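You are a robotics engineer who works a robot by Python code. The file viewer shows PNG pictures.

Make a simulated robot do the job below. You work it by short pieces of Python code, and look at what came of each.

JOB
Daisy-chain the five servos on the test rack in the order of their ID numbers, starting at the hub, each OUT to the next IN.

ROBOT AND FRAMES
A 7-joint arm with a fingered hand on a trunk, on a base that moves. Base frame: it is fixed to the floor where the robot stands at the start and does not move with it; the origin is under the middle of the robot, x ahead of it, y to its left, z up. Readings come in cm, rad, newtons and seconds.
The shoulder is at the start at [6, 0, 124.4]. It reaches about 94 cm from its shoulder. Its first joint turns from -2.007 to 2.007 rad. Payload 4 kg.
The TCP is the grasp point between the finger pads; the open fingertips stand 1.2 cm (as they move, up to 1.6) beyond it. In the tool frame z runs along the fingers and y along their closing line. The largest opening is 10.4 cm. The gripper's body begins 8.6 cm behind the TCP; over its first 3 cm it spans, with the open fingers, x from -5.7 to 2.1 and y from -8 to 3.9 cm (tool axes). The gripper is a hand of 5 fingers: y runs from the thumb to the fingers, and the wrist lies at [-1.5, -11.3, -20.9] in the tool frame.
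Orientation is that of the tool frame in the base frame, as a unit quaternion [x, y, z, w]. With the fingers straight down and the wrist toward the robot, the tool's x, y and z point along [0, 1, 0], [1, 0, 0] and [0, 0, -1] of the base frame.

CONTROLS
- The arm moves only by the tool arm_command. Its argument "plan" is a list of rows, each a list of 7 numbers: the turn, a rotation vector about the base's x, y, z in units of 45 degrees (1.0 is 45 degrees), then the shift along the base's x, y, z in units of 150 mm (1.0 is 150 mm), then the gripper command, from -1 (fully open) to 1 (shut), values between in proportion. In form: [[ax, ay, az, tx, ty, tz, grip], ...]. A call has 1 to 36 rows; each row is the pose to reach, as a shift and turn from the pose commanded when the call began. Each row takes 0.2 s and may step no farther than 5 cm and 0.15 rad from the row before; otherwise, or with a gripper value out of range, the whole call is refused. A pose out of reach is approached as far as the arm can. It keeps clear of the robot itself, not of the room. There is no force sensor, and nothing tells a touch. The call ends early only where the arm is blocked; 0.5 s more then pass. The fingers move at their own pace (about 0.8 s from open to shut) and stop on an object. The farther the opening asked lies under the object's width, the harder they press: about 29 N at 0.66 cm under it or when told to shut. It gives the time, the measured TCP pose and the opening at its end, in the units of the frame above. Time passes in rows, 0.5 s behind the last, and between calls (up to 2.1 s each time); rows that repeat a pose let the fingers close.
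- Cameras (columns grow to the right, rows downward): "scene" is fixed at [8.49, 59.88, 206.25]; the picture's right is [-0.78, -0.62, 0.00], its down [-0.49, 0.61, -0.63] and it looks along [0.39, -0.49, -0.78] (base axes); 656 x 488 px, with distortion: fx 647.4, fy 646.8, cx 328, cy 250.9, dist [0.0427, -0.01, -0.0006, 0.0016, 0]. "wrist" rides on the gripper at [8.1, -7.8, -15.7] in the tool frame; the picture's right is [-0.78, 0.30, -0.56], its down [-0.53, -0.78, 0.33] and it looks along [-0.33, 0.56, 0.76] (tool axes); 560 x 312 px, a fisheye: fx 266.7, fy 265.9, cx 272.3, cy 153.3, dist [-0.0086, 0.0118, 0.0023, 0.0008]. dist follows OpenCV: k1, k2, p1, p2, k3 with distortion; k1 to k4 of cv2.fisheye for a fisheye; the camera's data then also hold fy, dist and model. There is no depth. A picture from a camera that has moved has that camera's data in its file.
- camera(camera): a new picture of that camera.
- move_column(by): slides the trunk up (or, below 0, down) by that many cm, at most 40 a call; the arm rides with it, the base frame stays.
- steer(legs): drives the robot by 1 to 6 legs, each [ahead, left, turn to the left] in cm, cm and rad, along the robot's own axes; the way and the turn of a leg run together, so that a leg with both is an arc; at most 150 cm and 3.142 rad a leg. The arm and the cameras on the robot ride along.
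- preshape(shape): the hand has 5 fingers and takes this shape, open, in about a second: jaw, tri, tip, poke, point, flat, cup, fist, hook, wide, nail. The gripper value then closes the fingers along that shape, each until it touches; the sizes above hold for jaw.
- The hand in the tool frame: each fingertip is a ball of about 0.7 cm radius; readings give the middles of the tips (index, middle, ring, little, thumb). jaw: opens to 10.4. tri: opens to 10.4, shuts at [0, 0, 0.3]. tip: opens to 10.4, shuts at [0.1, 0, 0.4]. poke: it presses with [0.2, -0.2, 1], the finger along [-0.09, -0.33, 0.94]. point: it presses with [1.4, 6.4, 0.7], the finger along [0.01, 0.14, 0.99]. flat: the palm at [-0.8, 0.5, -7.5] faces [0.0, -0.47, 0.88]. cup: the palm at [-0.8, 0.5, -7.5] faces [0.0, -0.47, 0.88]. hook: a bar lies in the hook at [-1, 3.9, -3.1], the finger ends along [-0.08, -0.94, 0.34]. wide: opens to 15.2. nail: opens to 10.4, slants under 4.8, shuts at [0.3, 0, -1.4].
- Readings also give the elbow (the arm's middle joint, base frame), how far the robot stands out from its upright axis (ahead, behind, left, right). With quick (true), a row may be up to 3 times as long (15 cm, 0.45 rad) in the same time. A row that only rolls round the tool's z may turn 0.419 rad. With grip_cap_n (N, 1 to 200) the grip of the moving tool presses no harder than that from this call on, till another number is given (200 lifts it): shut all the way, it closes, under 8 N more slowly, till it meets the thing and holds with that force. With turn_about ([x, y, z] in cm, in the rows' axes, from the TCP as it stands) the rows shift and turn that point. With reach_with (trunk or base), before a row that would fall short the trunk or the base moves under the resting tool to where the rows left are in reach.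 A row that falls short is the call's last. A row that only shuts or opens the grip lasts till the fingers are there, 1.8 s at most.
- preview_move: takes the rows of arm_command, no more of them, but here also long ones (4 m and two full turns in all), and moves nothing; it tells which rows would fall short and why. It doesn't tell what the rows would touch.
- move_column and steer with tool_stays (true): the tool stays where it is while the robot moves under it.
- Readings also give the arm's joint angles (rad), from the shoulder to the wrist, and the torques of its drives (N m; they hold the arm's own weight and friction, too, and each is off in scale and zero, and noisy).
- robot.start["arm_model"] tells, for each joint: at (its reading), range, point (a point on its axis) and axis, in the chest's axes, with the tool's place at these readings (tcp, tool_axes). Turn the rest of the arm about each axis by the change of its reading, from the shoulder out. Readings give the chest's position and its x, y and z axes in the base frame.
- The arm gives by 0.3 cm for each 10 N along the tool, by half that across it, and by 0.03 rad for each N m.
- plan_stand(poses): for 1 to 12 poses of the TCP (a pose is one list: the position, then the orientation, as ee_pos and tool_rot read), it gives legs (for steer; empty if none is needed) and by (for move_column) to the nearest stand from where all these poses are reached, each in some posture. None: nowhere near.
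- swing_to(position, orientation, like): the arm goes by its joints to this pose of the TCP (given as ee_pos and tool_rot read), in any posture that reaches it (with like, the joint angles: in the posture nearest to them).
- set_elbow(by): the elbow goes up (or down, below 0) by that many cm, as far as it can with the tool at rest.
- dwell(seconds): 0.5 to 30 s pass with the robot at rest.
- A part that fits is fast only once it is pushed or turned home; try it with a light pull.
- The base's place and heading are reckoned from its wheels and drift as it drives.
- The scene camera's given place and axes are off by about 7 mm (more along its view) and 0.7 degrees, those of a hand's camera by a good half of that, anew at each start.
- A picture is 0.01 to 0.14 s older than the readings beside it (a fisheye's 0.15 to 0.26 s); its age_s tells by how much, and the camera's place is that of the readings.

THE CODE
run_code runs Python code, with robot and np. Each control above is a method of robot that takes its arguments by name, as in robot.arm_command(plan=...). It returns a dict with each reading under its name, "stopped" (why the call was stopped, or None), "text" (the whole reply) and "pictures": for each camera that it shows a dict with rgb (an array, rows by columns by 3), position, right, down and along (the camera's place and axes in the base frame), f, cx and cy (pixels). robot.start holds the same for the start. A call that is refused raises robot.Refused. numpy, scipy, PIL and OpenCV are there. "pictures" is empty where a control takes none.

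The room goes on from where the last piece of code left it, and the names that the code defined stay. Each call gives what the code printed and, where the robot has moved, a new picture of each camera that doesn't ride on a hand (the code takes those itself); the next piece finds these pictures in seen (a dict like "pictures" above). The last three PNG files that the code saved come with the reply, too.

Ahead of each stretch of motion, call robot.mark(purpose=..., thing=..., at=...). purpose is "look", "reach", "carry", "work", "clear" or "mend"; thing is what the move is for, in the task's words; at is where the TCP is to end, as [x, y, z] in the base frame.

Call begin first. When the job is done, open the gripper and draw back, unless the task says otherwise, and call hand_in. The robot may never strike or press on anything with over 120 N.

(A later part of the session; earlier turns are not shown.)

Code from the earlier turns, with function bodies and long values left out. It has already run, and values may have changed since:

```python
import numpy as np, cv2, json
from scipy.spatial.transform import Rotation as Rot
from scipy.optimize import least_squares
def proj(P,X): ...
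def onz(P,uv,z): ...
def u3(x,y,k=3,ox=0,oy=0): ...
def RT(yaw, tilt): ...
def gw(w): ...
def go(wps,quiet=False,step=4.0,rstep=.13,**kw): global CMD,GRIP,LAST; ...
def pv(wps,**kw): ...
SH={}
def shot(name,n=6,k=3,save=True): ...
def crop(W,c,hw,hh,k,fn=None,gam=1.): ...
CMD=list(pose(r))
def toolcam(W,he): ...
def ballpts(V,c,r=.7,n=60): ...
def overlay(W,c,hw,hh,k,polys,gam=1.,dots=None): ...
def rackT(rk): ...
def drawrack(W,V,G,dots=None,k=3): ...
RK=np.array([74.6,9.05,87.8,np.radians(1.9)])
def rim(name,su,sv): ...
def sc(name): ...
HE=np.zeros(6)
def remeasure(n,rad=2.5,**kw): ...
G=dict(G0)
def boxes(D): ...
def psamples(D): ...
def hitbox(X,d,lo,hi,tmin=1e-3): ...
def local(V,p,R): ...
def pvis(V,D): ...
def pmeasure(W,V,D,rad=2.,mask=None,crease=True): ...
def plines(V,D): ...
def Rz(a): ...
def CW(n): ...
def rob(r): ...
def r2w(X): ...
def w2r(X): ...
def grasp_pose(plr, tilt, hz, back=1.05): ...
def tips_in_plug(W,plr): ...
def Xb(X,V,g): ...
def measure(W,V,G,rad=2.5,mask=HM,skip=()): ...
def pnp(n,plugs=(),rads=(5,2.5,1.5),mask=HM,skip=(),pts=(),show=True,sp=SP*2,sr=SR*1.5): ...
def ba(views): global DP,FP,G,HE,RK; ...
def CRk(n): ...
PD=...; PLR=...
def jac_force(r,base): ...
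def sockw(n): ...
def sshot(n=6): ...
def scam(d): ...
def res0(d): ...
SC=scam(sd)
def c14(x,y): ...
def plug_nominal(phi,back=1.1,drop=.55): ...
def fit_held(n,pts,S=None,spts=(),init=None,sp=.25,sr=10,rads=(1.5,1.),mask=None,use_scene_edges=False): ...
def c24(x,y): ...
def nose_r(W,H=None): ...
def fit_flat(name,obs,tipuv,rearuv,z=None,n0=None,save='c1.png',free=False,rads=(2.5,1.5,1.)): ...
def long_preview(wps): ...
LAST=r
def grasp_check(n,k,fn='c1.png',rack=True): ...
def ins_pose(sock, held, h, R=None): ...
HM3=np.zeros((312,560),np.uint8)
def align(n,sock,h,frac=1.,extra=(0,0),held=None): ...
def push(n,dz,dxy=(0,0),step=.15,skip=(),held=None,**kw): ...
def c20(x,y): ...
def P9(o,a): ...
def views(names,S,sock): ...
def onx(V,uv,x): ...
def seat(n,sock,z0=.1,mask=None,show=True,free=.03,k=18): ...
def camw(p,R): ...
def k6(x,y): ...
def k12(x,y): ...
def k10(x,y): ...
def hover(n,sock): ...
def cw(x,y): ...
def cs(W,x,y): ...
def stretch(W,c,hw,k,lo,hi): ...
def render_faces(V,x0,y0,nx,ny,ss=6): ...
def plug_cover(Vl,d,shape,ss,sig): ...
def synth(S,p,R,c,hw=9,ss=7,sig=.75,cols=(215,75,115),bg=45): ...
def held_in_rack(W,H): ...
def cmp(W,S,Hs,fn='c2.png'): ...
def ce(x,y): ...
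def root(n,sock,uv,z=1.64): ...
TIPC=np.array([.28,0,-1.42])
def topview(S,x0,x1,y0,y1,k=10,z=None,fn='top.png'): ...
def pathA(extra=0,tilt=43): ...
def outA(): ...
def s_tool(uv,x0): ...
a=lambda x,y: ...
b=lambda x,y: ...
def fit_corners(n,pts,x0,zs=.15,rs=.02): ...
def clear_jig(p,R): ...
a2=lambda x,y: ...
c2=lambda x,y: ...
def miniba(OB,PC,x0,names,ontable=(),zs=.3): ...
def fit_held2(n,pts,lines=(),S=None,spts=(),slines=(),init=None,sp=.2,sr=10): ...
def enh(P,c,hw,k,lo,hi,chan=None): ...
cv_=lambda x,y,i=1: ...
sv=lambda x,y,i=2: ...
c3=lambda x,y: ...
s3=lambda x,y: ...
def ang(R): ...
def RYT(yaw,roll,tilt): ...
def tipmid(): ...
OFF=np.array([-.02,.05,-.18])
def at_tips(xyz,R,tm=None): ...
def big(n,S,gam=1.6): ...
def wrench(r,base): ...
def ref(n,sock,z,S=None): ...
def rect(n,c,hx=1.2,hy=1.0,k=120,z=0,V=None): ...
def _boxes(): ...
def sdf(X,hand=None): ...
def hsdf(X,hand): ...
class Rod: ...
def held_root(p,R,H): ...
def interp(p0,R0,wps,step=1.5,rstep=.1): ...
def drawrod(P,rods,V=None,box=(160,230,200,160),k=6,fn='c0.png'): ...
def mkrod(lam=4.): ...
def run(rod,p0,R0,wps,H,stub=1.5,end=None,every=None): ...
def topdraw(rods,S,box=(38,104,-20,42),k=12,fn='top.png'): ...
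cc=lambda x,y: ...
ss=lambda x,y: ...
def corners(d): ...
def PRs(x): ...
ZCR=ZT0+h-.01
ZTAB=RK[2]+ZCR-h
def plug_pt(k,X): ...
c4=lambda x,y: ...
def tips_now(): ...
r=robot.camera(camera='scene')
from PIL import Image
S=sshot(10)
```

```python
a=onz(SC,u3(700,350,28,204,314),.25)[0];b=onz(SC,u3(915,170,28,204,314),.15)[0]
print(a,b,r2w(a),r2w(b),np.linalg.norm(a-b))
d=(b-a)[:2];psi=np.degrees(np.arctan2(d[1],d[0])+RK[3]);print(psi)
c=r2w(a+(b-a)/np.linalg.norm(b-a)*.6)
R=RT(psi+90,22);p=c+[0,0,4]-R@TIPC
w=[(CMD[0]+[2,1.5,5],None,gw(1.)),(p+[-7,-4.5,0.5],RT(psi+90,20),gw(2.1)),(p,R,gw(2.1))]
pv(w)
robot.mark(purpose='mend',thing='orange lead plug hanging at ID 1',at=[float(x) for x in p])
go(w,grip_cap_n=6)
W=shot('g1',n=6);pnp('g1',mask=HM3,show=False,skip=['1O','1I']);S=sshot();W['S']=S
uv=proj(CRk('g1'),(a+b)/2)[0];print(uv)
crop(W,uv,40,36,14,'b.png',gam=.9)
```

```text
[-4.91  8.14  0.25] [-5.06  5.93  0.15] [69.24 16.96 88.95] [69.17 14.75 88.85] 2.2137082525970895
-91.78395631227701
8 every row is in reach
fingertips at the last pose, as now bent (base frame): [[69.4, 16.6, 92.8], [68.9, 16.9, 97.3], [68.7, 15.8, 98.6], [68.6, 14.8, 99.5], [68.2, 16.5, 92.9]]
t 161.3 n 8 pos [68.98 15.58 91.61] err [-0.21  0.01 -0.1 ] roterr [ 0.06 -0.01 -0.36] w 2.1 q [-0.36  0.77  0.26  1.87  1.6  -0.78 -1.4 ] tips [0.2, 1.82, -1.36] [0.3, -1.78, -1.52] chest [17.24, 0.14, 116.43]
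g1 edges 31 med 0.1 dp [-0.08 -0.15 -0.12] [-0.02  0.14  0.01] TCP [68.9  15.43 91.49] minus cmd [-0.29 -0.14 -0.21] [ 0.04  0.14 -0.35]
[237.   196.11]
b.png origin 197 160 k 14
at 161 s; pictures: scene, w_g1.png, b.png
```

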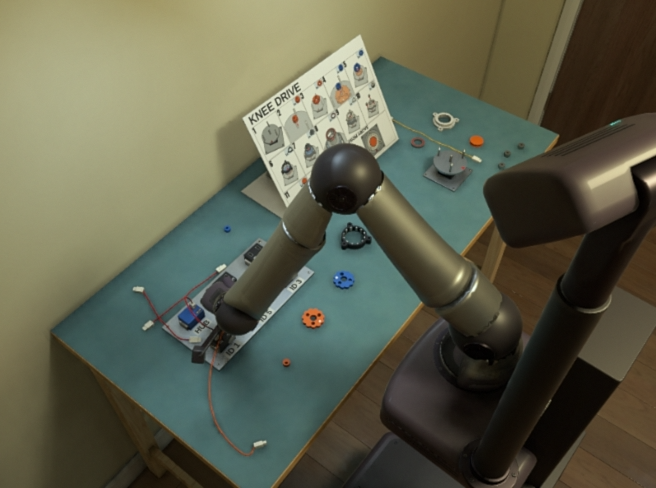

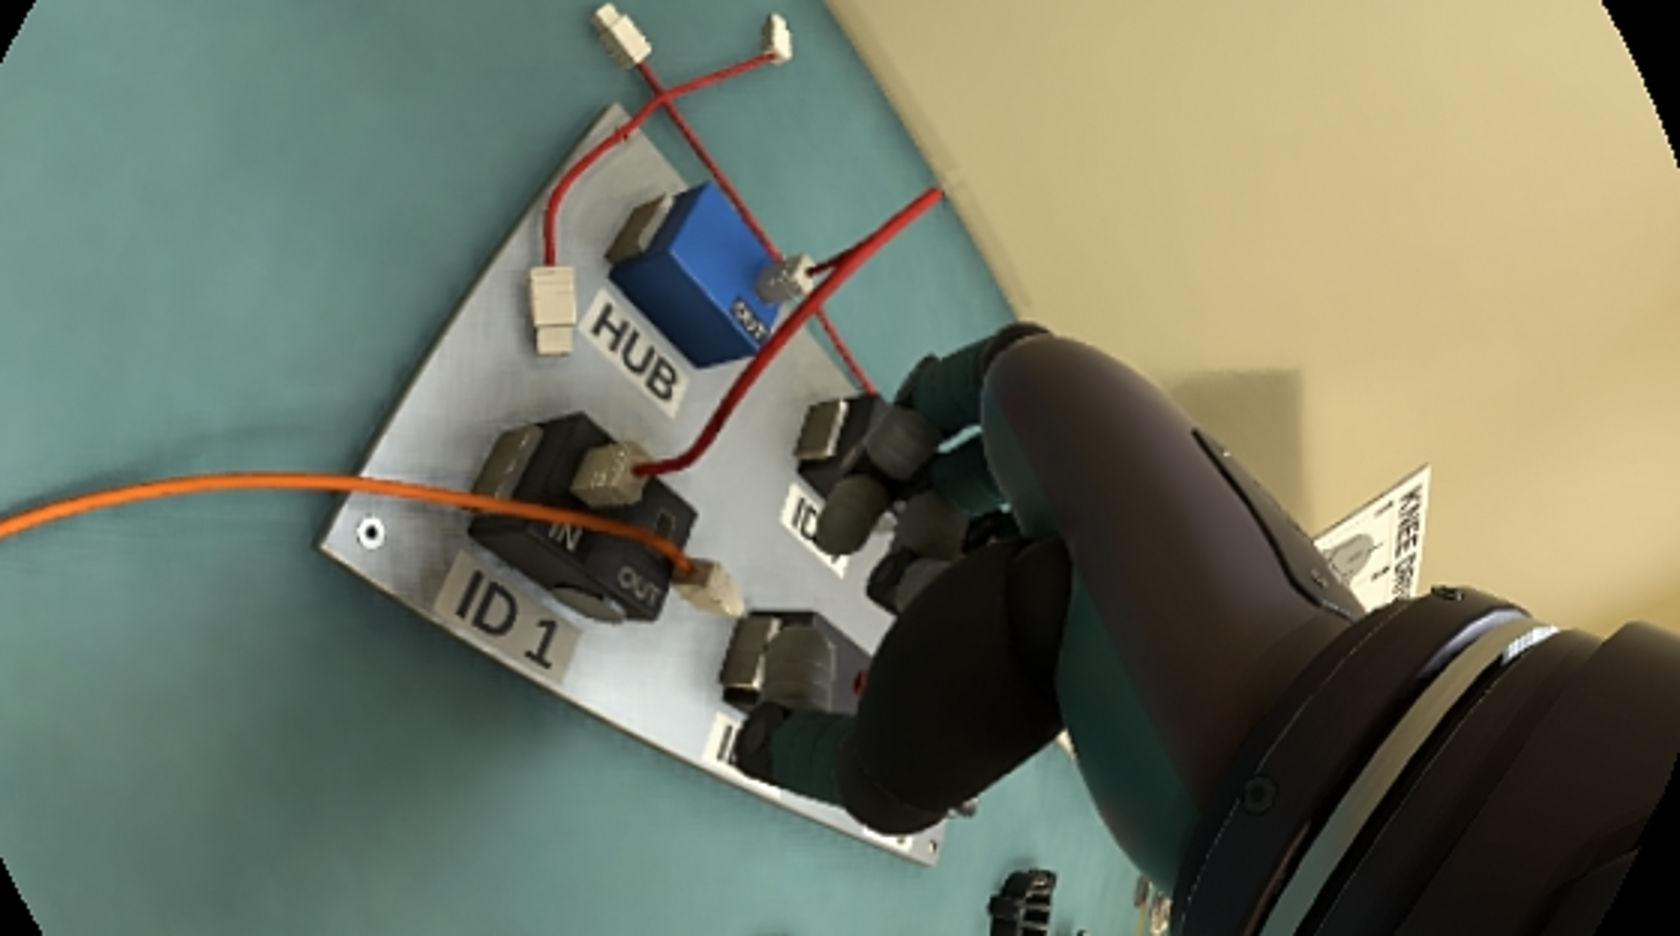

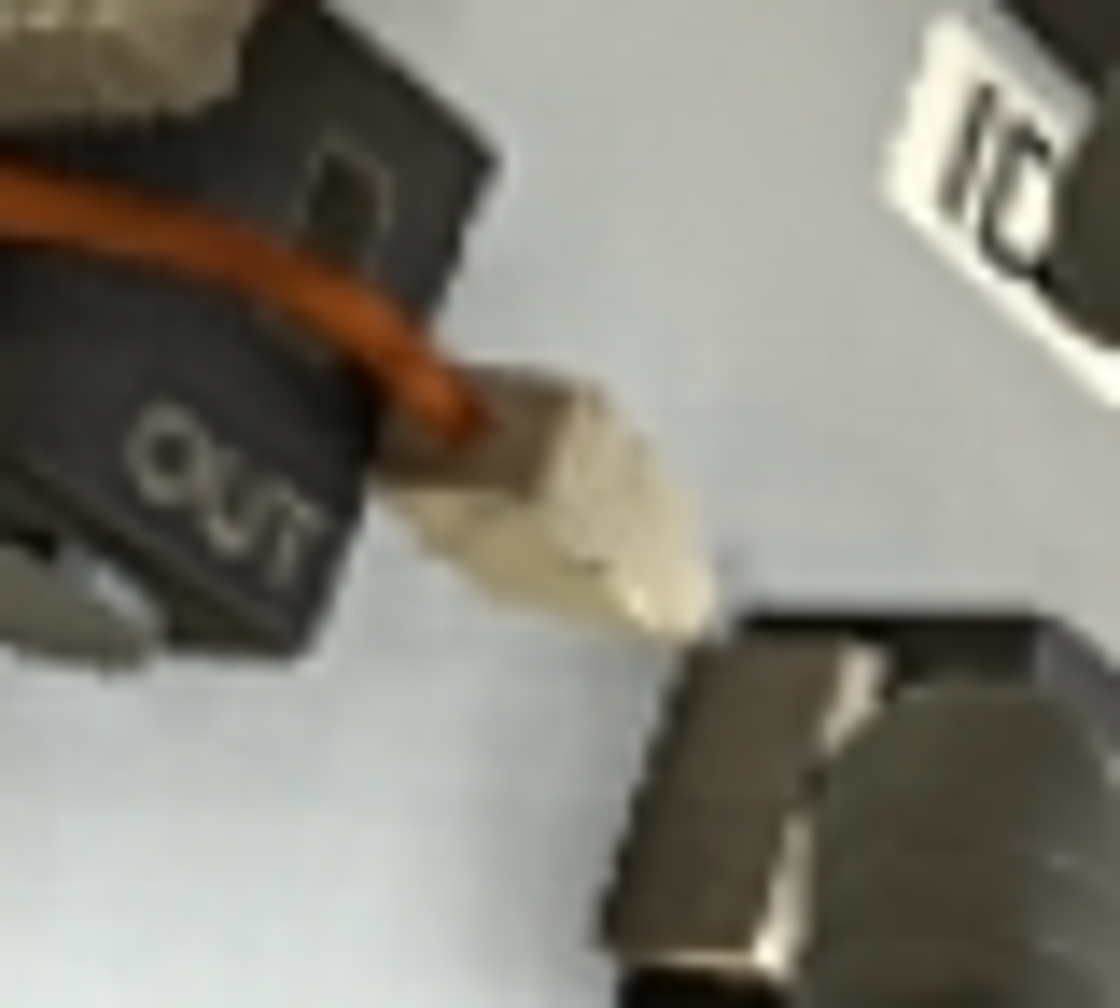

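```python
L,w_,h_,nl,nw,nh=[float(PD[k]) for k in('L','w','h','nl','nw','nh')]
def fit_free(n,pts,spts,p0,R0,k=20):
    V=CRk(n)
    def PR(x): return p0+x[:3],R0@Rot.from_rotvec(x[3:]).as_matrix()
    def res(x):
        p,R=PR(x);r=[x[:3]/1.,x[3:]/1.]
        r+=[(proj(local(V,p,R),np.array(X,float))[0]-uv)/sg for X,uv,sg in pts]
        r+=[(proj(local(SC,p,R),np.array(X,float))[0]-uv)/sg for X,uv,sg in spts]
        return np.concatenate(r)
    s=least_squares(res,np.zeros(6));p,R=PR(s.x);C=np.linalg.inv(s.jac.T@s.jac)
    print('res',s.fun[6:].round(1),'sd',np.sqrt(np.diag(C))[:3]);print('shoulder',p,r2w(p),'axis',R[:,0],'width',R[:,1],'thick',R[:,2])
    Vl=local(V,p,R);Image.fromarray(overlay(SH[n],proj(Vl,[-.5,0,0])[0],22,22,k,plines(Vl,PD),gam=.9)).save('c1.png')
    return p,R
cc=lambda x,y:u3(x,y,14,197,160)
pts=[((-L,w_,h_),cc(535,497),.5),((-L,w_,-h_),cc(590,382),.6),((-L,-w_,h_),cc(378,482),.6),((-L,0,0),cc(478,425),.7),((0,w_,h_),cc(600,567),1),((0,-w_,h_),cc(487,602),1),((nl,nw,nh),cc(668,640),1),((nl,nw,-nh),cc(712,592),1)]
spts=[((-L,0,0),u3(700,355,28,204,314),.8),((nl,0,0),u3(915,180,28,204,314),.8)]
R0=np.c_[[0,-1.,0],[0,0,1],[-1,0,0]]
pO,RO=fit_free('g1',pts,spts,np.array([-5,6.5,0.]),R0)
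```

```text
res [ 1.4  0.2 -0.6 -0.2 -2.2 -1.4 -0.7  0.1  3.6  3.6 -1.1 -1.   0.9 -0.4 -1.  -0.9  1.1 -1.   0.7 -0.1] sd [0.1  0.19 0.2 ]
shoulder [-4.83  6.3  -0.39] [69.38 15.13 88.31] axis [ 0.02 -0.95 -0.3 ] width [ 0.01 -0.3   0.95] thick [-1.   -0.02  0.  ]
at 161 s; pictures: c1.png
```

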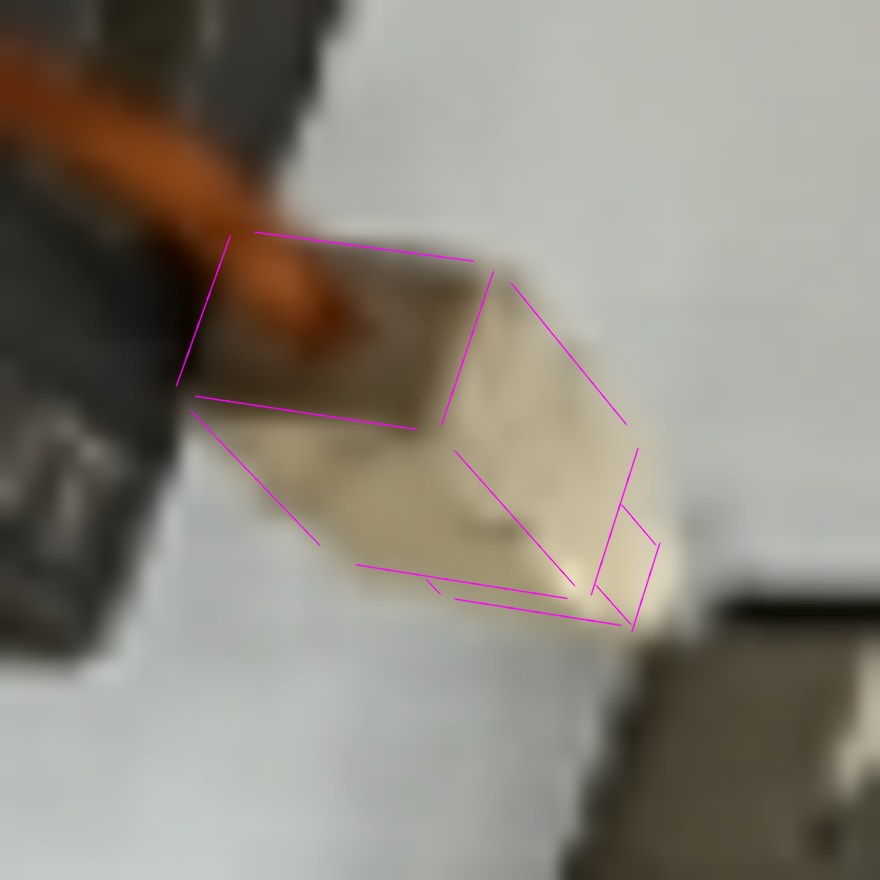

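```python
gp=r2w(pO-.78*RO[:,0]+.28*RO[:,1]);print(gp)
R=RT(2.5,22);p=gp-R@TIPC-np.array([-.15,-.08,-.2])
go([(p+[0,0,1.5],R,None),(p,R,None,.8)])
W=shot('g2',n=6,save=False);pnp('g2',mask=HM3,show=False,skip=['1O','1I'])
t=w2r(W['vp']+W['tips'][[0,4]]@W['vR'].T);print((t-pO)@RO)
Vl=local(CRk('g2'),pO,RO);Vt=toolcam(W,HE)
Image.fromarray(overlay(W,(268,198),36,38,14,plines(Vl,PD)+[ballpts(Vt,W['tips'][i]) for i in(0,4)],gam=.7)).save('c1.png')
```

```text
[69.34 15.79 88.81]
t 162.3 n 3 pos [69.38 15.12 87.76] err [-0.14  0.04 -0.04] roterr [-0.19  0.1  -0.29] w 2.1 q [-0.36  0.86  0.22  1.87  1.42 -0.72 -1.28] tips [0.2, 1.82, -1.36] [0.3, -1.78, -1.52] chest [17.21, 0.16, 116.52]
g2 edges 55 med 0.18 dp [ 0.07 -0.03 -0.02] [ 0.08  0.05 -0.05] TCP [69.45 15.09 87.74] minus cmd [-0.07  0.01 -0.06] [-0.12  0.15 -0.34]
[[-0.77  0.4  -1.91]
 [-1.02  0.44  1.69]]
at 162 s; pictures: scene, c1.png
```

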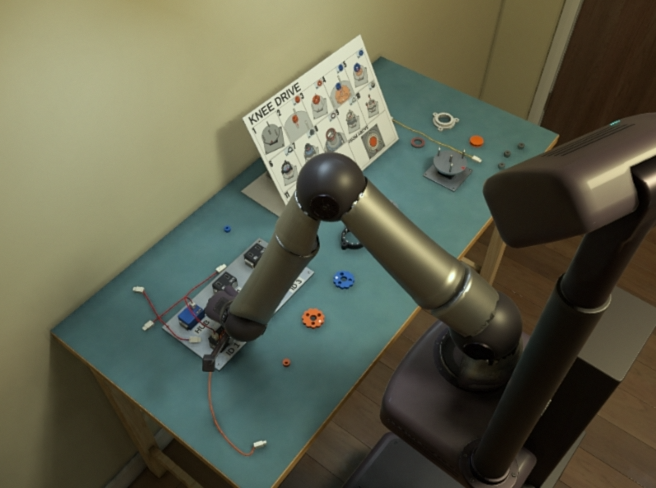

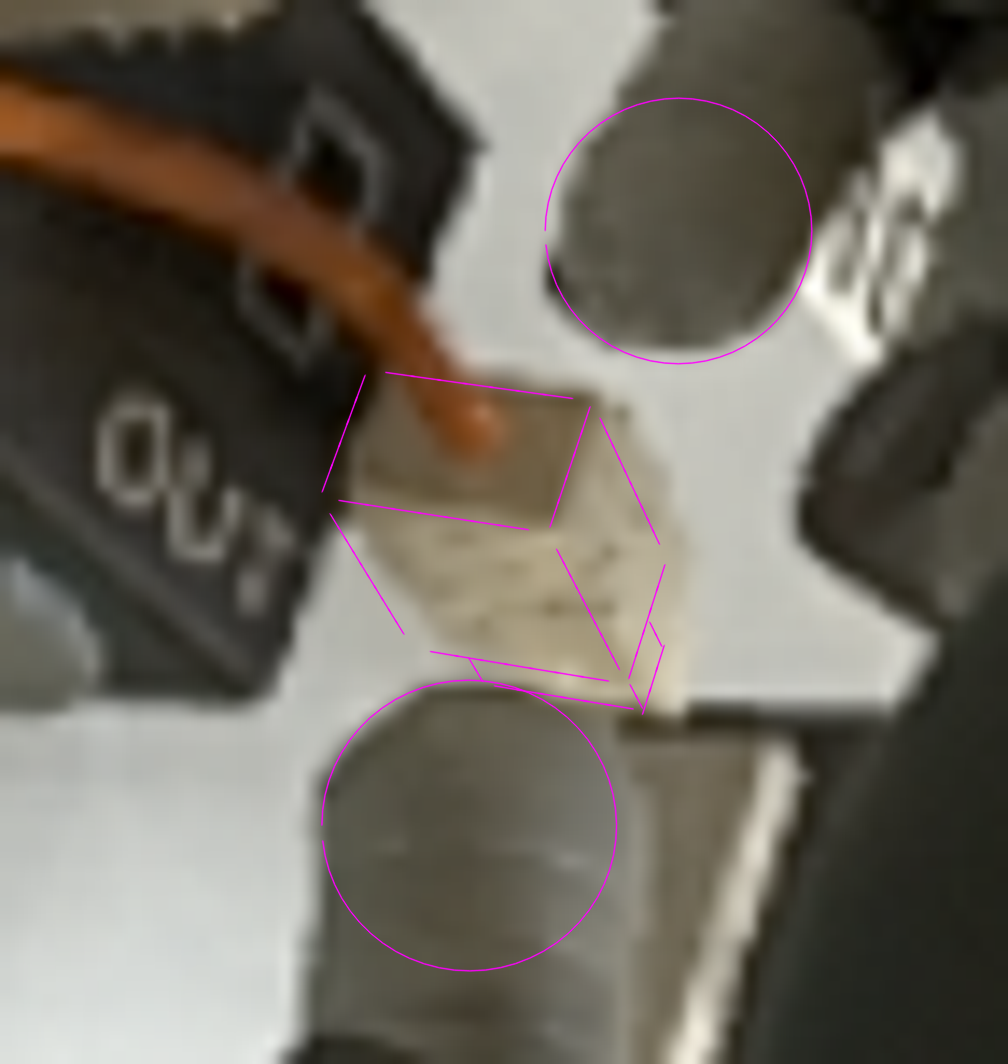

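```python
go([(CMD[0]+[0,0,-.1],None,1)],grip_cap_n=4)
W=shot('g3',n=4,save=False);crop(W,(268,198),36,38,14,'c1.png',gam=.7)
```

```text
t 163.0 n 1 pos [69.34 15.1  87.58] err [-0.18  0.02 -0.12] roterr [-0.19  0.1  -0.29] w 0.73 q [-0.36  0.86  0.22  1.87  1.41 -0.72 -1.27] tips [0.31, 0.82, -1.37] [0.36, -1.28, -1.46] chest [17.2, 0.16, 116.51]
c1.png origin 232 160 k 14
at 163 s; pictures: scene, c1.png
```

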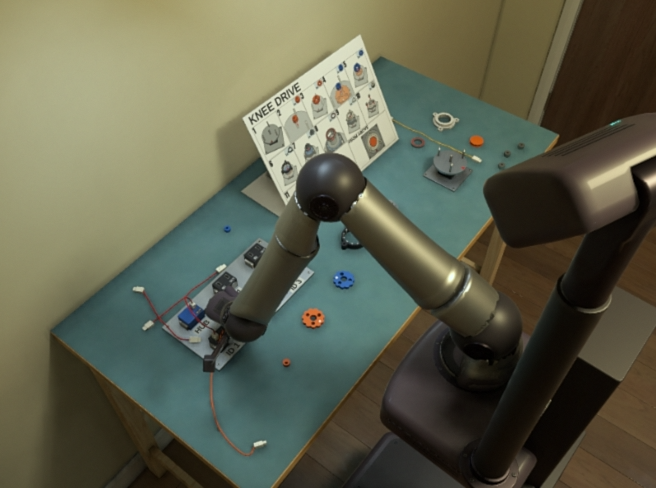

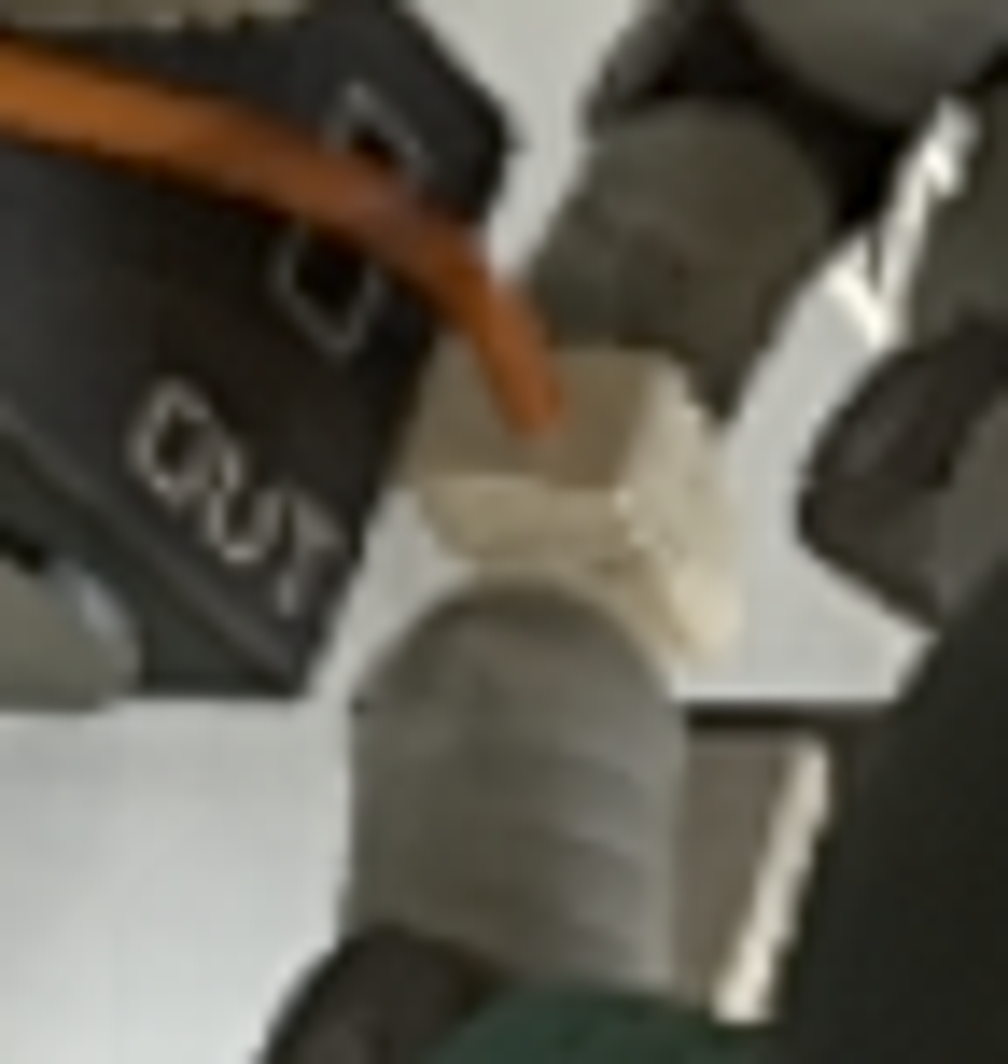

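```python
pnp('g3',mask=HM3,show=False,skip=['1O','1I']);W=SH['g3'];Rr,_=rackT(RK)
cc=lambda x,y:u3(x,y,14,232,160)
init=(W['vR'].T@(r2w(pO)-W['vp']),W['vR'].T@Rr@RO)
pts=[((-L,w_,h_),cc(618,495),.5),((-L,w_,-h_),cc(668,358),.6),((-L,-w_,h_),cc(400,478),.6),((-L,-w_,-h_),cc(450,340),.8),((-L,0,0),cc(540,420),.7),((nl,nw,nh),cc(700,660),1),((nl,nw,-nh),cc(742,605),1)]
H1=fit_held2('g3',pts,init=init,sp=.15,sr=10)
```

```text
g3 edges 52 med 0.13 dp [ 0.09 -0.03 -0.07] [ 0.14 -0.02  0.02] TCP [69.43 15.07 87.51] minus cmd [-0.1  -0.   -0.19] [-0.06  0.07 -0.27]
res [ 1.4  0.5 -0.2  0.7 -0.5 -1.1 -1.2 -0.1 -1.  -0.3  1.3  0.5 -0.5 -0. ]
rot(roll,pitch,yaw) [-1.12  2.02  0.04] sd [0.07 0.07 0.12] [1.86 1.46 1.41]
in rack: shoulder [-4.6   6.25 -0.27] nose tip [-4.56  5.55 -0.49] axis [ 0.06 -0.95 -0.3 ] width dir [ 0.03 -0.3   0.95]
tips in plug [-0.8   0.   -0.68 -1.01 -0.02  1.41]
at 163 s; pictures: c1.png
```

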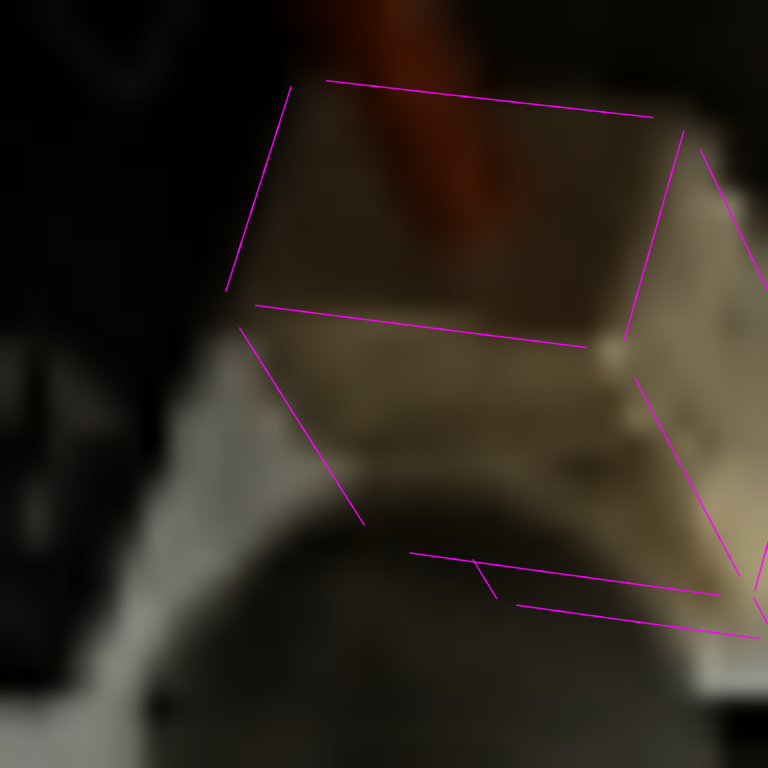

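```python
ZT=RK[2]+ZCR-PD['h'];print(ZT,ZTAB)
R=RT(-3,40);p=np.array([58.3,19.3,ZT+.85])-R@TIPC-OFF
w=[(CMD[0]+[-.3,0,1.4],None,None,.8),(CMD[0]+[-4.5,.5,1.6],RT(0,26),None,2.5),(p+[.8,-.3,2.2],R,None,3),(p+[0,0,.6],R,None,1.6),(p,R,None,.6)]
pv(w)
robot.mark(purpose='mend',thing='orange lead plug, to be laid flat on the table',at=[float(x) for x in p])
go(w,rstep=.12,grip_cap_n=4)
W=shot('g4',n=4);crop(W,(268,198),36,38,14,'c1.png',gam=.7)
```

```text
85.06129514593114 85.06129514593114
10 every row is in reach
fingertips at the last pose, as now bent (base frame): [[59.0, 19.3, 85.8], [57.9, 20.6, 89.2], [57.6, 19.8, 90.9], [57.4, 19.4, 92.1], [57.0, 19.4, 85.9]]
t 165.7 n 10 pos [58.17 18.22 85.03] err [-0.09  0.1  -0.15] roterr [ 0.31 -0.09 -0.07] w 0.38 q [-0.67  1.02  0.28  1.87  1.69 -1.16 -1.24] tips [0.4, 0.66, -1.44] [0.23, -1.17, -1.56] chest [17.27, 0.21, 116.37]
c1.png origin 232 160 k 14
at 166 s; pictures: scene, w_g4.png, c1.png
```

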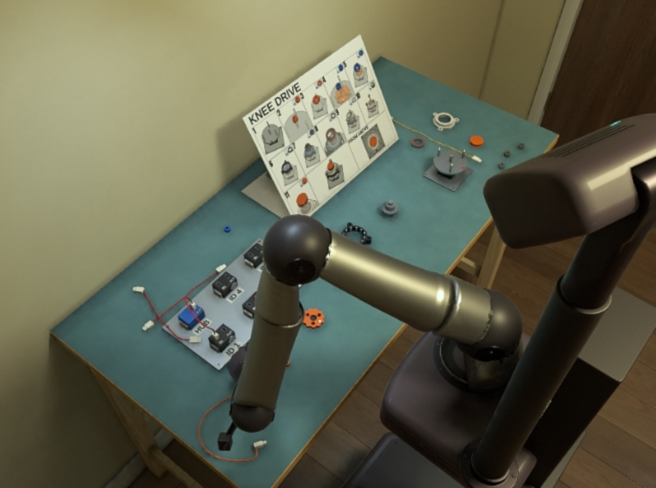

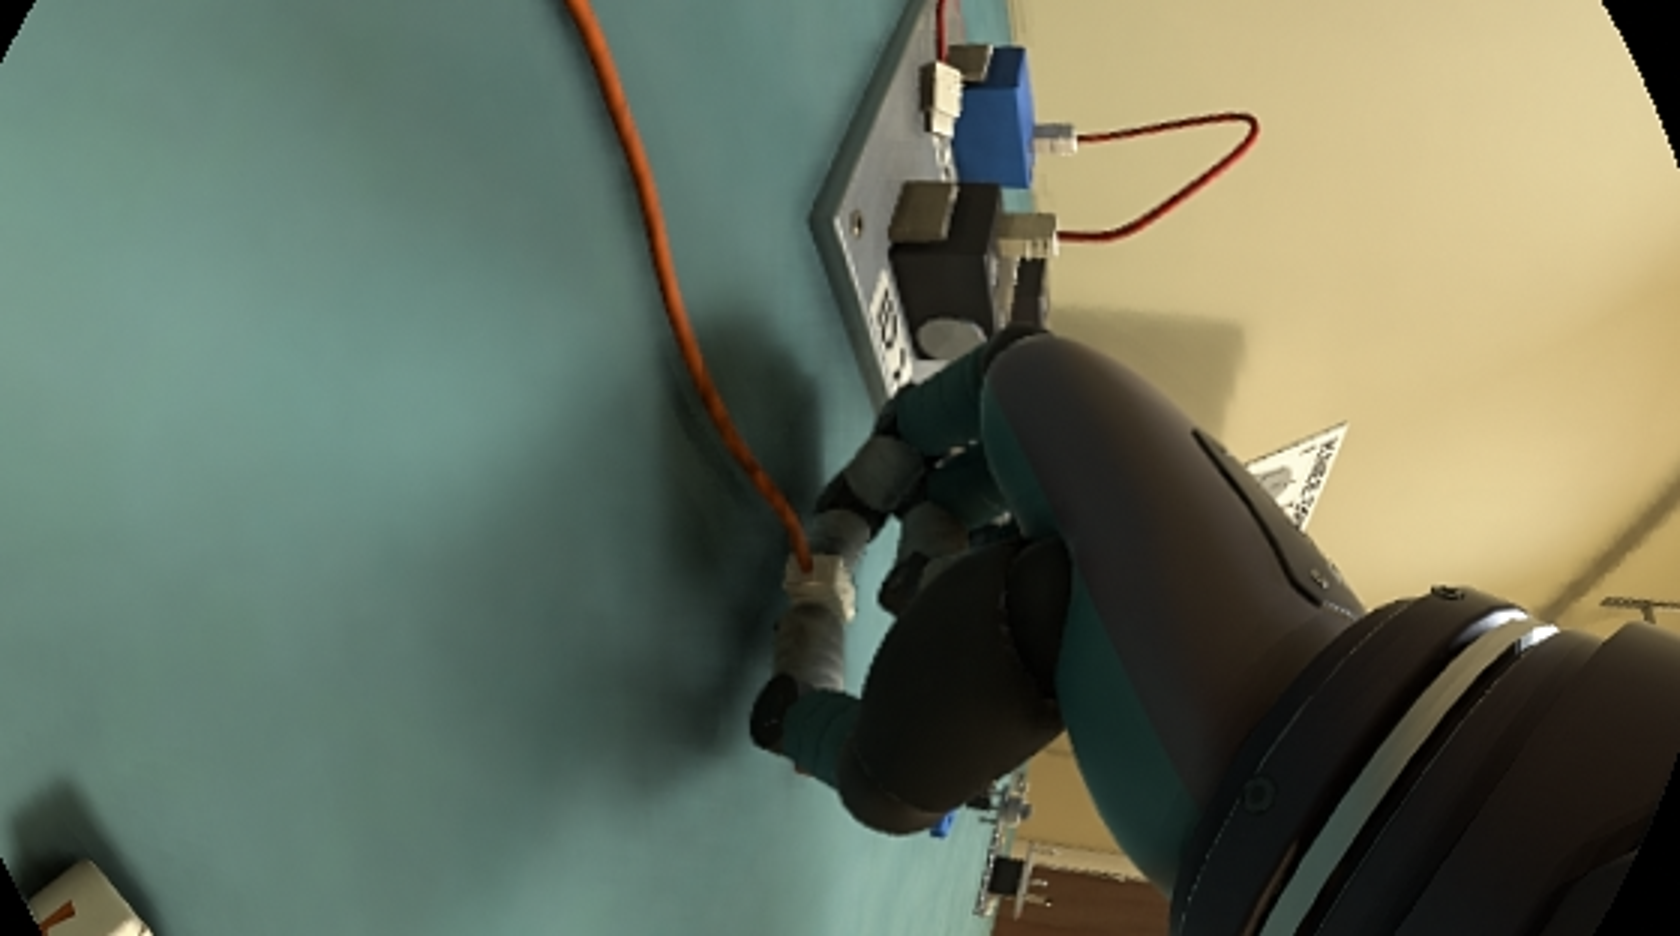

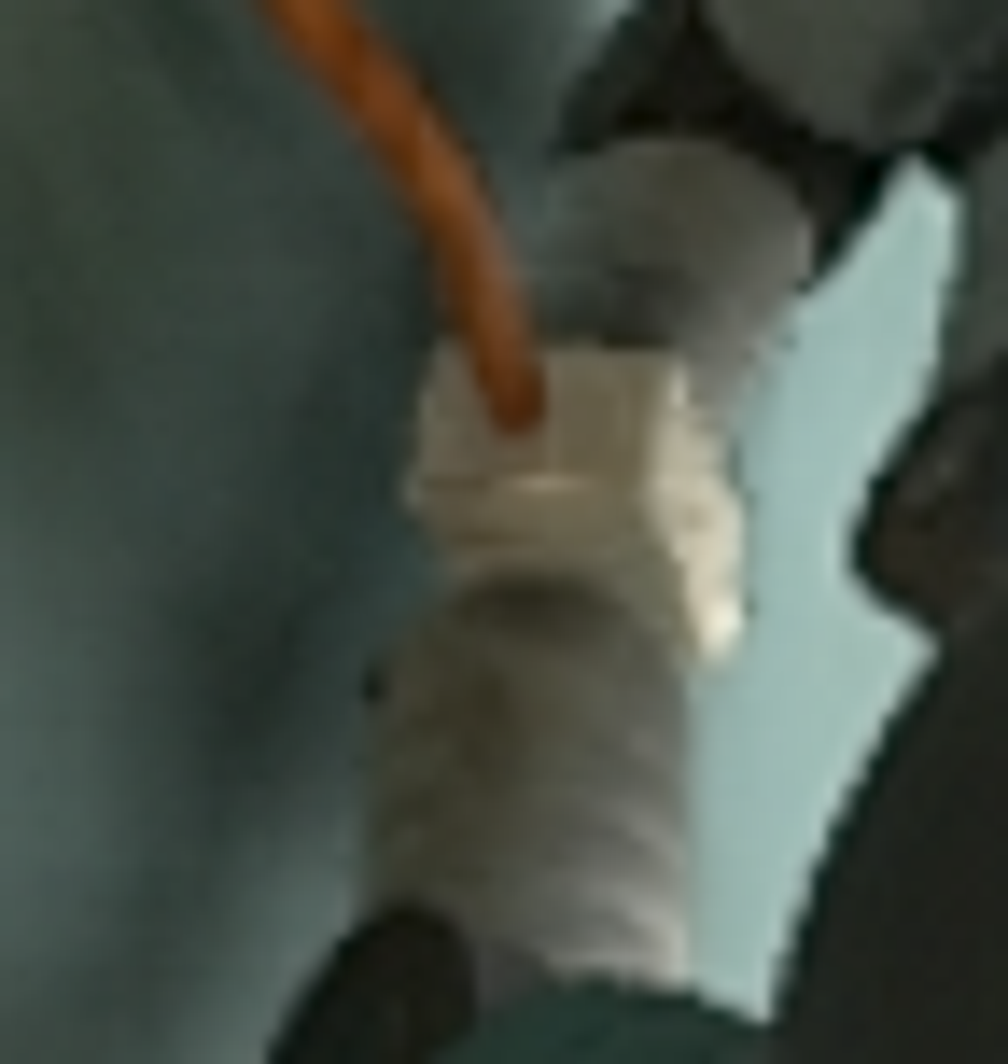

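```python
tc=CMD[0]+CMD[1]@TIPC
R=RT(-3,44)
go([(None,None,gw(1.6)),(tc+[0,0,.6]-R@TIPC,R,gw(2.2))],grip_cap_n=6)
W=shot('g5',n=4,save=False);crop(W,(268,198),36,38,14,'c1.png',gam=.7)
```

```text
t 167.2 n 2 pos [58.16 18.29 85.75] err [-0.1   0.23 -0.11] roterr [ 0.04 -0.24  0.04] w 2.09 q [-0.69  1.03  0.28  1.83  1.73 -1.23 -1.31] tips [0.3, 1.78, -1.38] [0.2, -1.91, -1.48] chest [17.27, 0.23, 116.36]
c1.png origin 232 160 k 14
at 167 s; pictures: scene, c1.png
```

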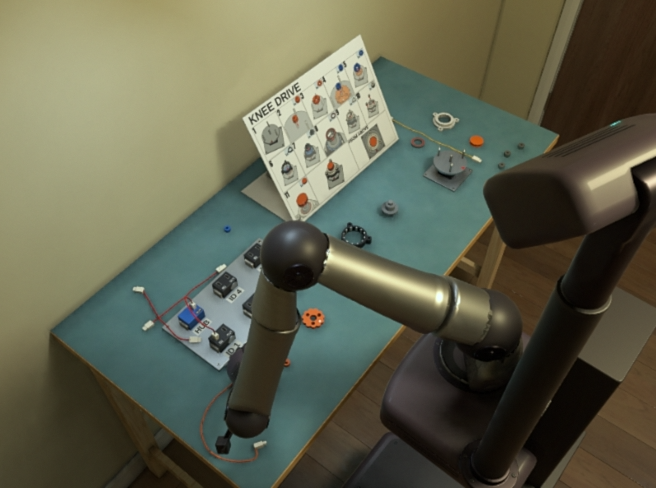

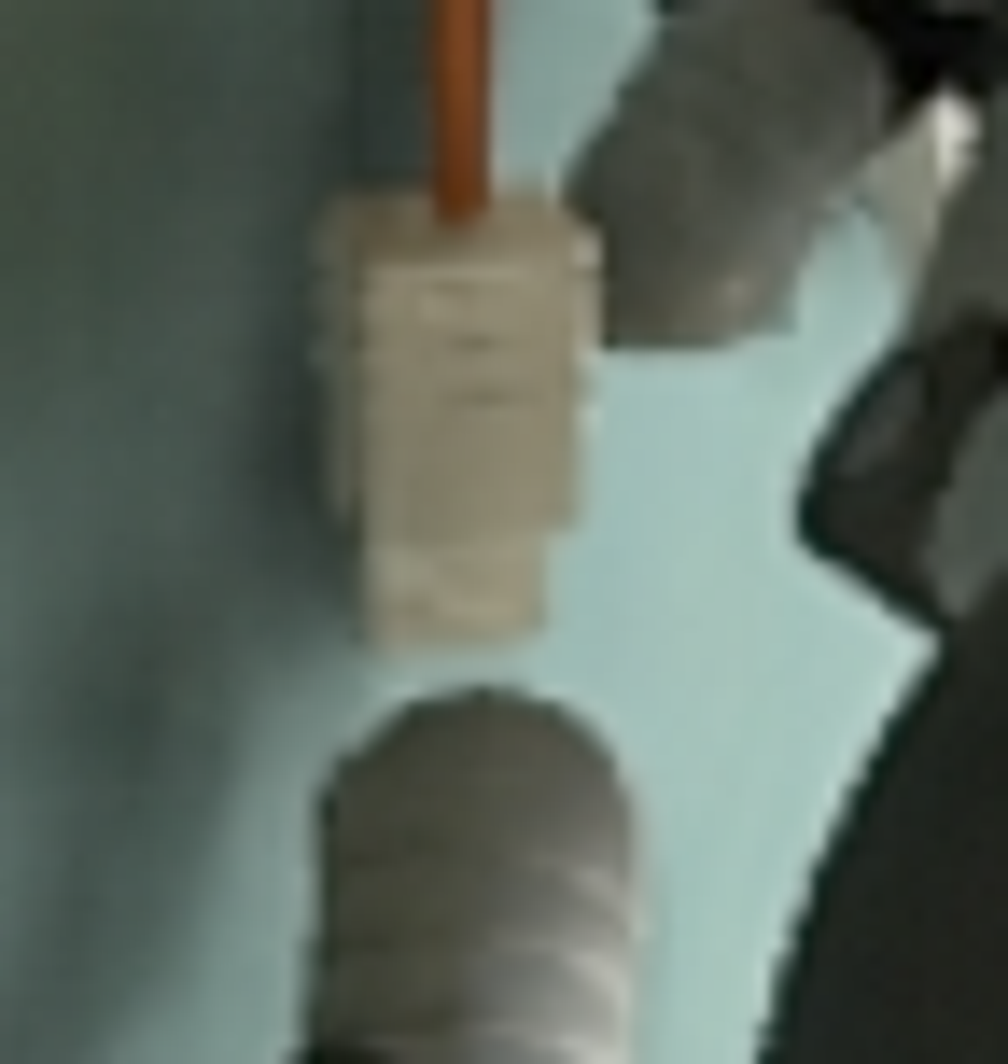

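```python
W=shot('g5',n=6);pnp('g5',mask=HM3,show=False)
V=CRk('g5');cc=lambda x,y:u3(x,y,14,232,160)
zc=ZCR-h_+w_
def fit_edge(n,pts,x0,zs=.1):
    V=CRk(n)
    def PR(x): return np.r_[x[:2],x[3]],Rot.from_euler('ZYX',[x[2],x[4],x[5]+np.pi/2]).as_matrix()
    s=least_squares(lambda x:np.concatenate([[(x[3]-zc)/zs,x[4]/.05,x[5]/.05]]+[(proj(local(V,*PR(x)),np.array(X,float))[0]-uv)/.5 for X,uv in pts]),x0)
    p,R=PR(s.x);print('res',s.fun.round(1),'world',r2w(p),'psi',np.degrees(s.x[2]+RK[3]),'pitch roll',np.degrees(s.x[4:]))
    Vl=local(V,p,R);Image.fromarray(overlay(SH[n],proj(Vl,[-.5,0,0])[0],22,22,20,plines(Vl,PD),gam=.7)).save('c1.png');return p,R
pts=[((-L,w_,h_),cc(595,268)),((-L,-w_,h_),cc(360,260)),((-L,-w_,-h_),cc(325,198)),((0,w_,h_),cc(578,530)),((nl,nw,nh),cc(542,642)),((nl,-nw,nh),cc(368,645)),((-L,0,0),cc(462,225))]
p0=w2r(np.array([58,19,0.]))
pO,RO=fit_edge('g5',pts,[p0[0],p0[1],np.radians(-140),zc,0,0])
t=w2r(W['vp']+W['tips'][[0,4]]@W['vR'].T);print((t-pO)@RO, r2w(t))
```

```text
g5 edges 40 med 0.29 dp [-0.01  0.02 -0.11] [-0.07 -0.07 -0.  ] TCP [58.15 18.31 85.64] minus cmd [-0.11  0.25 -0.22] [-0.02 -0.31  0.03]
res [ 0.1  0.3 -6.2 -1.9 -0.4 -2.9 -0.4  3.8 -0.9 -0.5  2.2  0.6  0.2  0.7 -1.1  0.4  0.4] world [58.46 18.82 85.67] psi -123.89229075495557 pitch roll [  0.75 -17.79]
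[[-1.34  1.01 -0.67]
 [ 0.56  0.18  2.39]] [[59.99 19.39 86.44]
 [56.3  19.58 86.56]]
at 168 s; pictures: w_g5.png, c1.png
```

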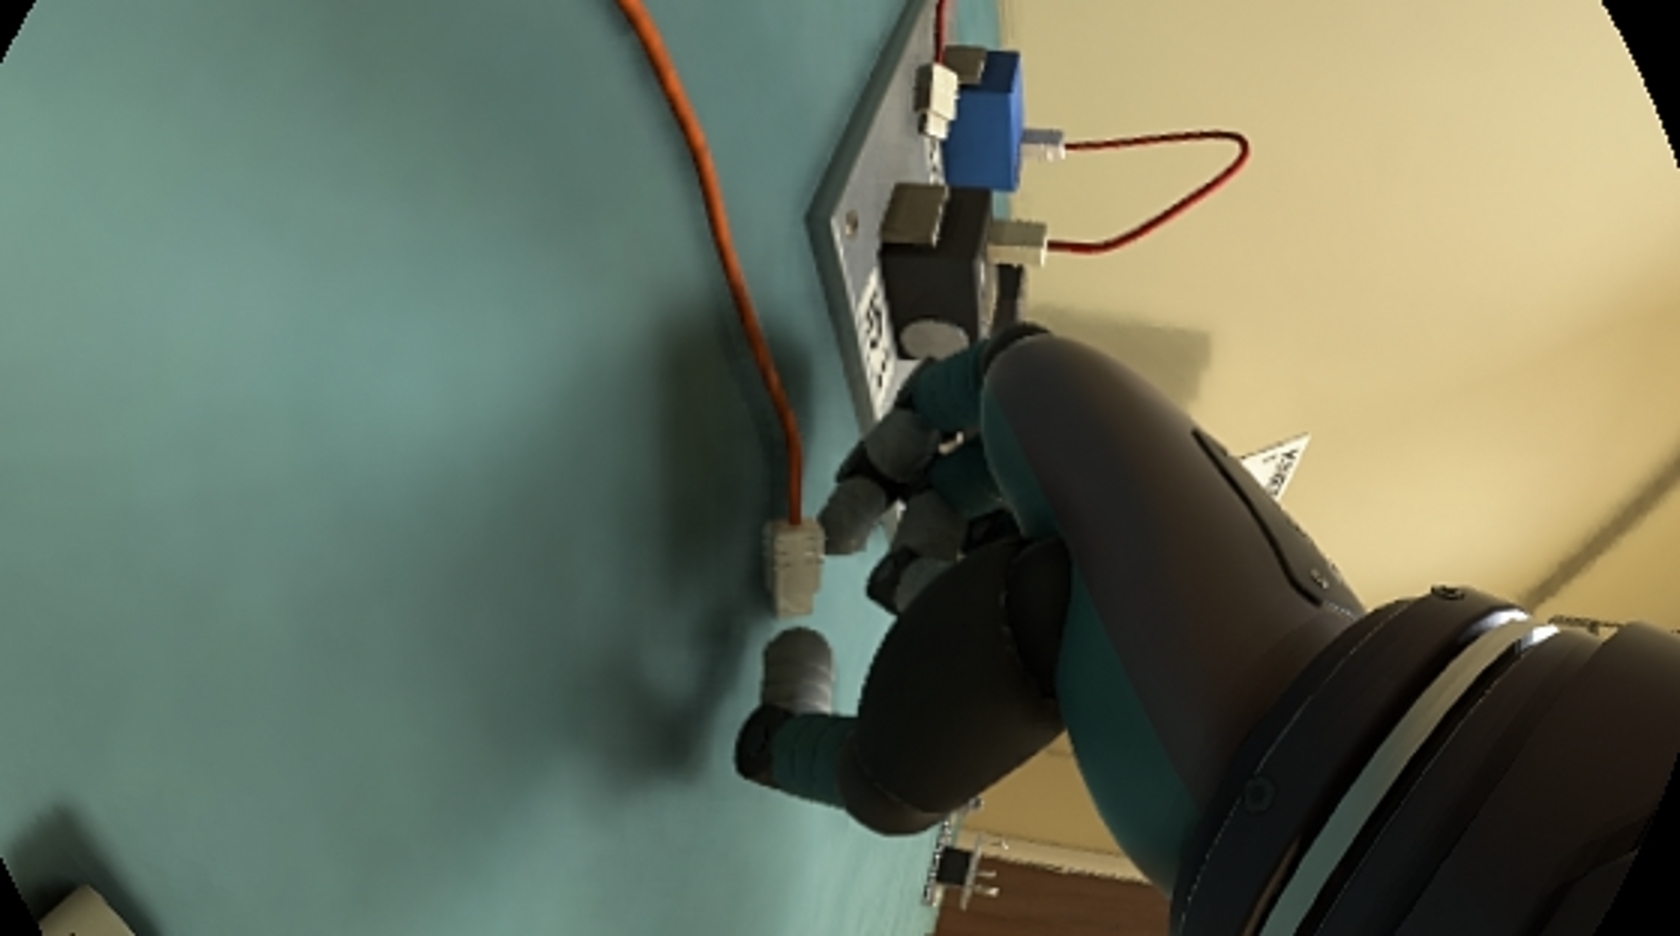

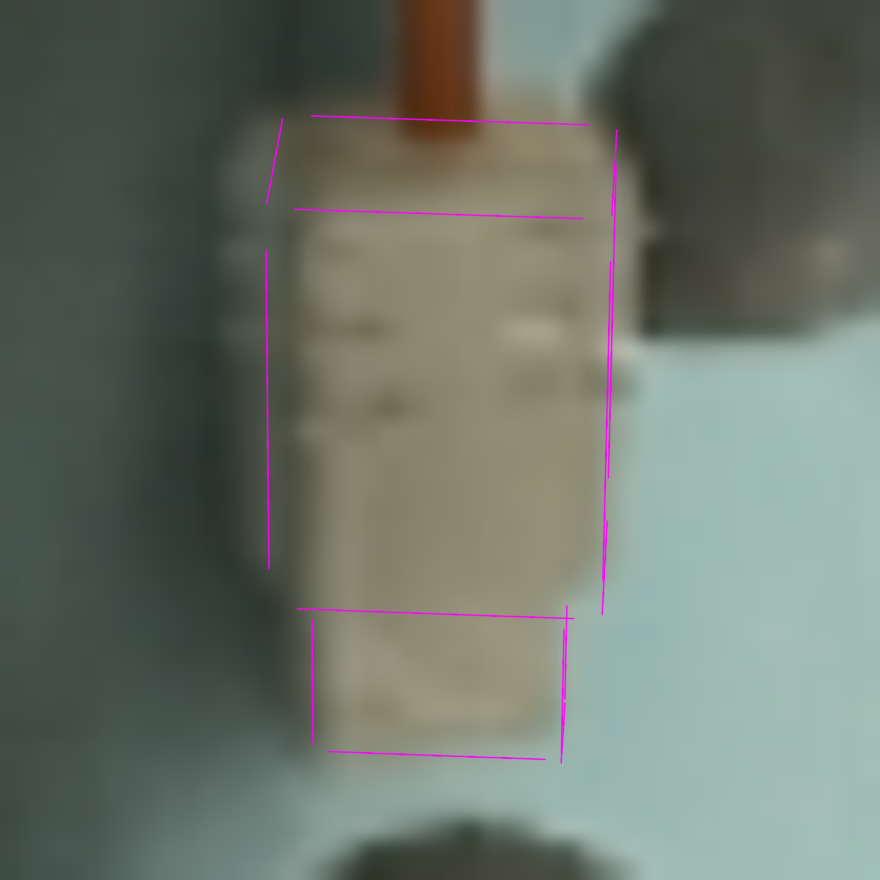

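```python
def fit_roll(n,pts,x0,zs=.08,k=20):
    V=CRk(n)
    def PR(x): return np.r_[x[:2],x[3]],Rot.from_euler('ZYX',[x[2],x[4],x[5]]).as_matrix()
    def res(x):
        zz=ZCR-h_+abs(np.sin(x[5]))*w_+abs(np.cos(x[5]))*h_
        return np.concatenate([[(x[3]-zz)/zs,x[4]/.08]]+[(proj(local(V,*PR(x)),np.array(X,float))[0]-uv)/.5 for X,uv in pts])
    s=least_squares(res,x0)
    p,R=PR(s.x);print('res',s.fun.round(1),'world',r2w(p),'psi',np.degrees(s.x[2]+RK[3]),'pitch roll',np.degrees(s.x[4:]))
    Vl=local(V,p,R);Image.fromarray(overlay(SH[n],proj(Vl,[-.5,0,0])[0],22,22,k,plines(Vl,PD),gam=.7)).save('c1.png');return p,R
pO,RO=fit_roll('g5',pts,[pO[0],pO[1],np.radians(-126),zc,0,1.])
t=w2r(W['vp']+W['tips'][[0,4]]@W['vR'].T);print((t-pO)@RO, r2w(t))
```

```text
res [-0.5  0.6  0.3 -1.7 -1.   1.   1.1 -0.1  0.3  1.  -0.2 -0.7 -0.4  0.4  0.1  0.2] world [58.3  19.14 85.73] psi -123.46501245017599 pitch roll [ 2.62 59.64]
[[-1.17  1.21 -0.76]
 [ 0.7  -0.22  2.09]] [[59.99 19.39 86.44]
 [56.3  19.58 86.56]]
at 168 s; pictures: c1.png
```

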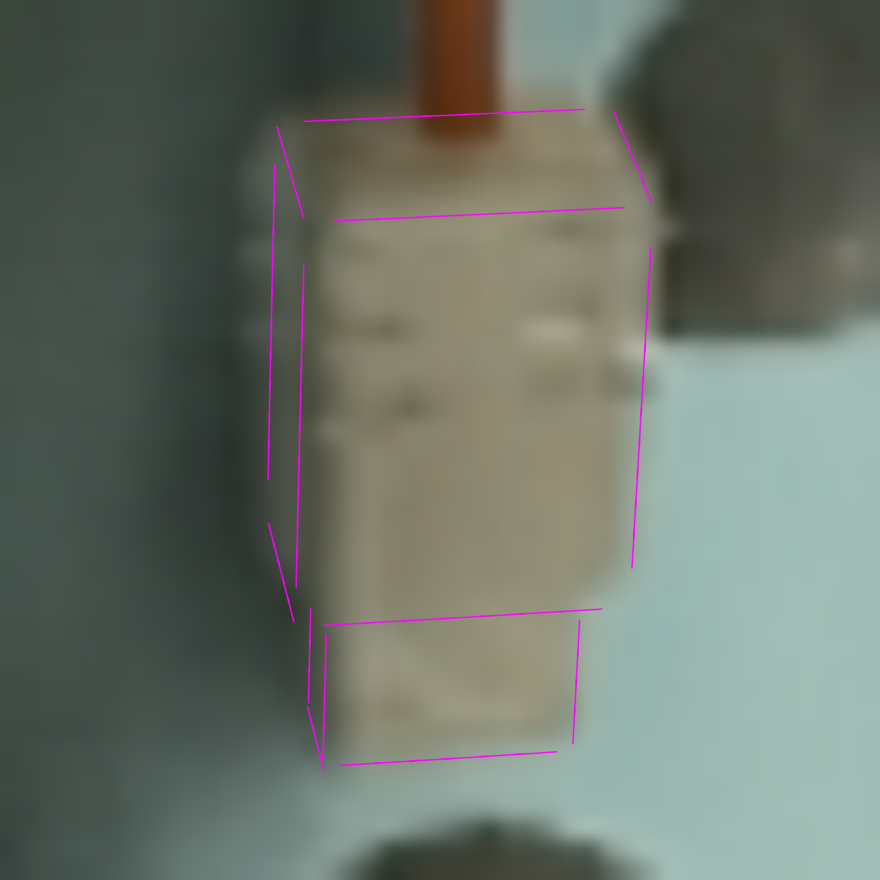

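```python
R=RT(-31,46);tc2=np.array([59.45,19.7,ZT+1.55])
p=tc2-R@TIPC-OFF
w=[(p,R,gw(2.3))]
pv(w)
go(w,rstep=.12)
W=shot('g6',n=6);pnp('g6',mask=HM3,show=False);crop(W,(268,198),36,38,14,'c1.png',gam=.7)
```

```text
4 every row is in reach
fingertips at the last pose, as now bent (base frame): [[60.9, 18.6, 86.6], [59.9, 21.3, 89.7], [59.3, 20.9, 91.5], [59.1, 20.7, 92.8], [57.8, 20.7, 86.8]]
t 169.1 n 5 pos [58.8  18.58 85.85] err [-0.04 -0.03 -0.16] roterr [-0.08  0.32 -0.23] w 2.09 q [-0.61  1.15  0.31  1.49  2.09 -1.48 -1.38] tips [0.3, 1.78, -1.38] [0.2, -1.91, -1.48] chest [17.3, 0.22, 116.36]
g6 edges 51 med 0.41 dp [-0.03 -0.04  0.2 ] [-0.16 -0.09 -0.04] TCP [58.77 18.54 86.05] minus cmd [-0.08 -0.07  0.04] [-0.24  0.23 -0.26]
c1.png origin 232 160 k 14
at 169 s; pictures: scene, w_g6.png, c1.png
```

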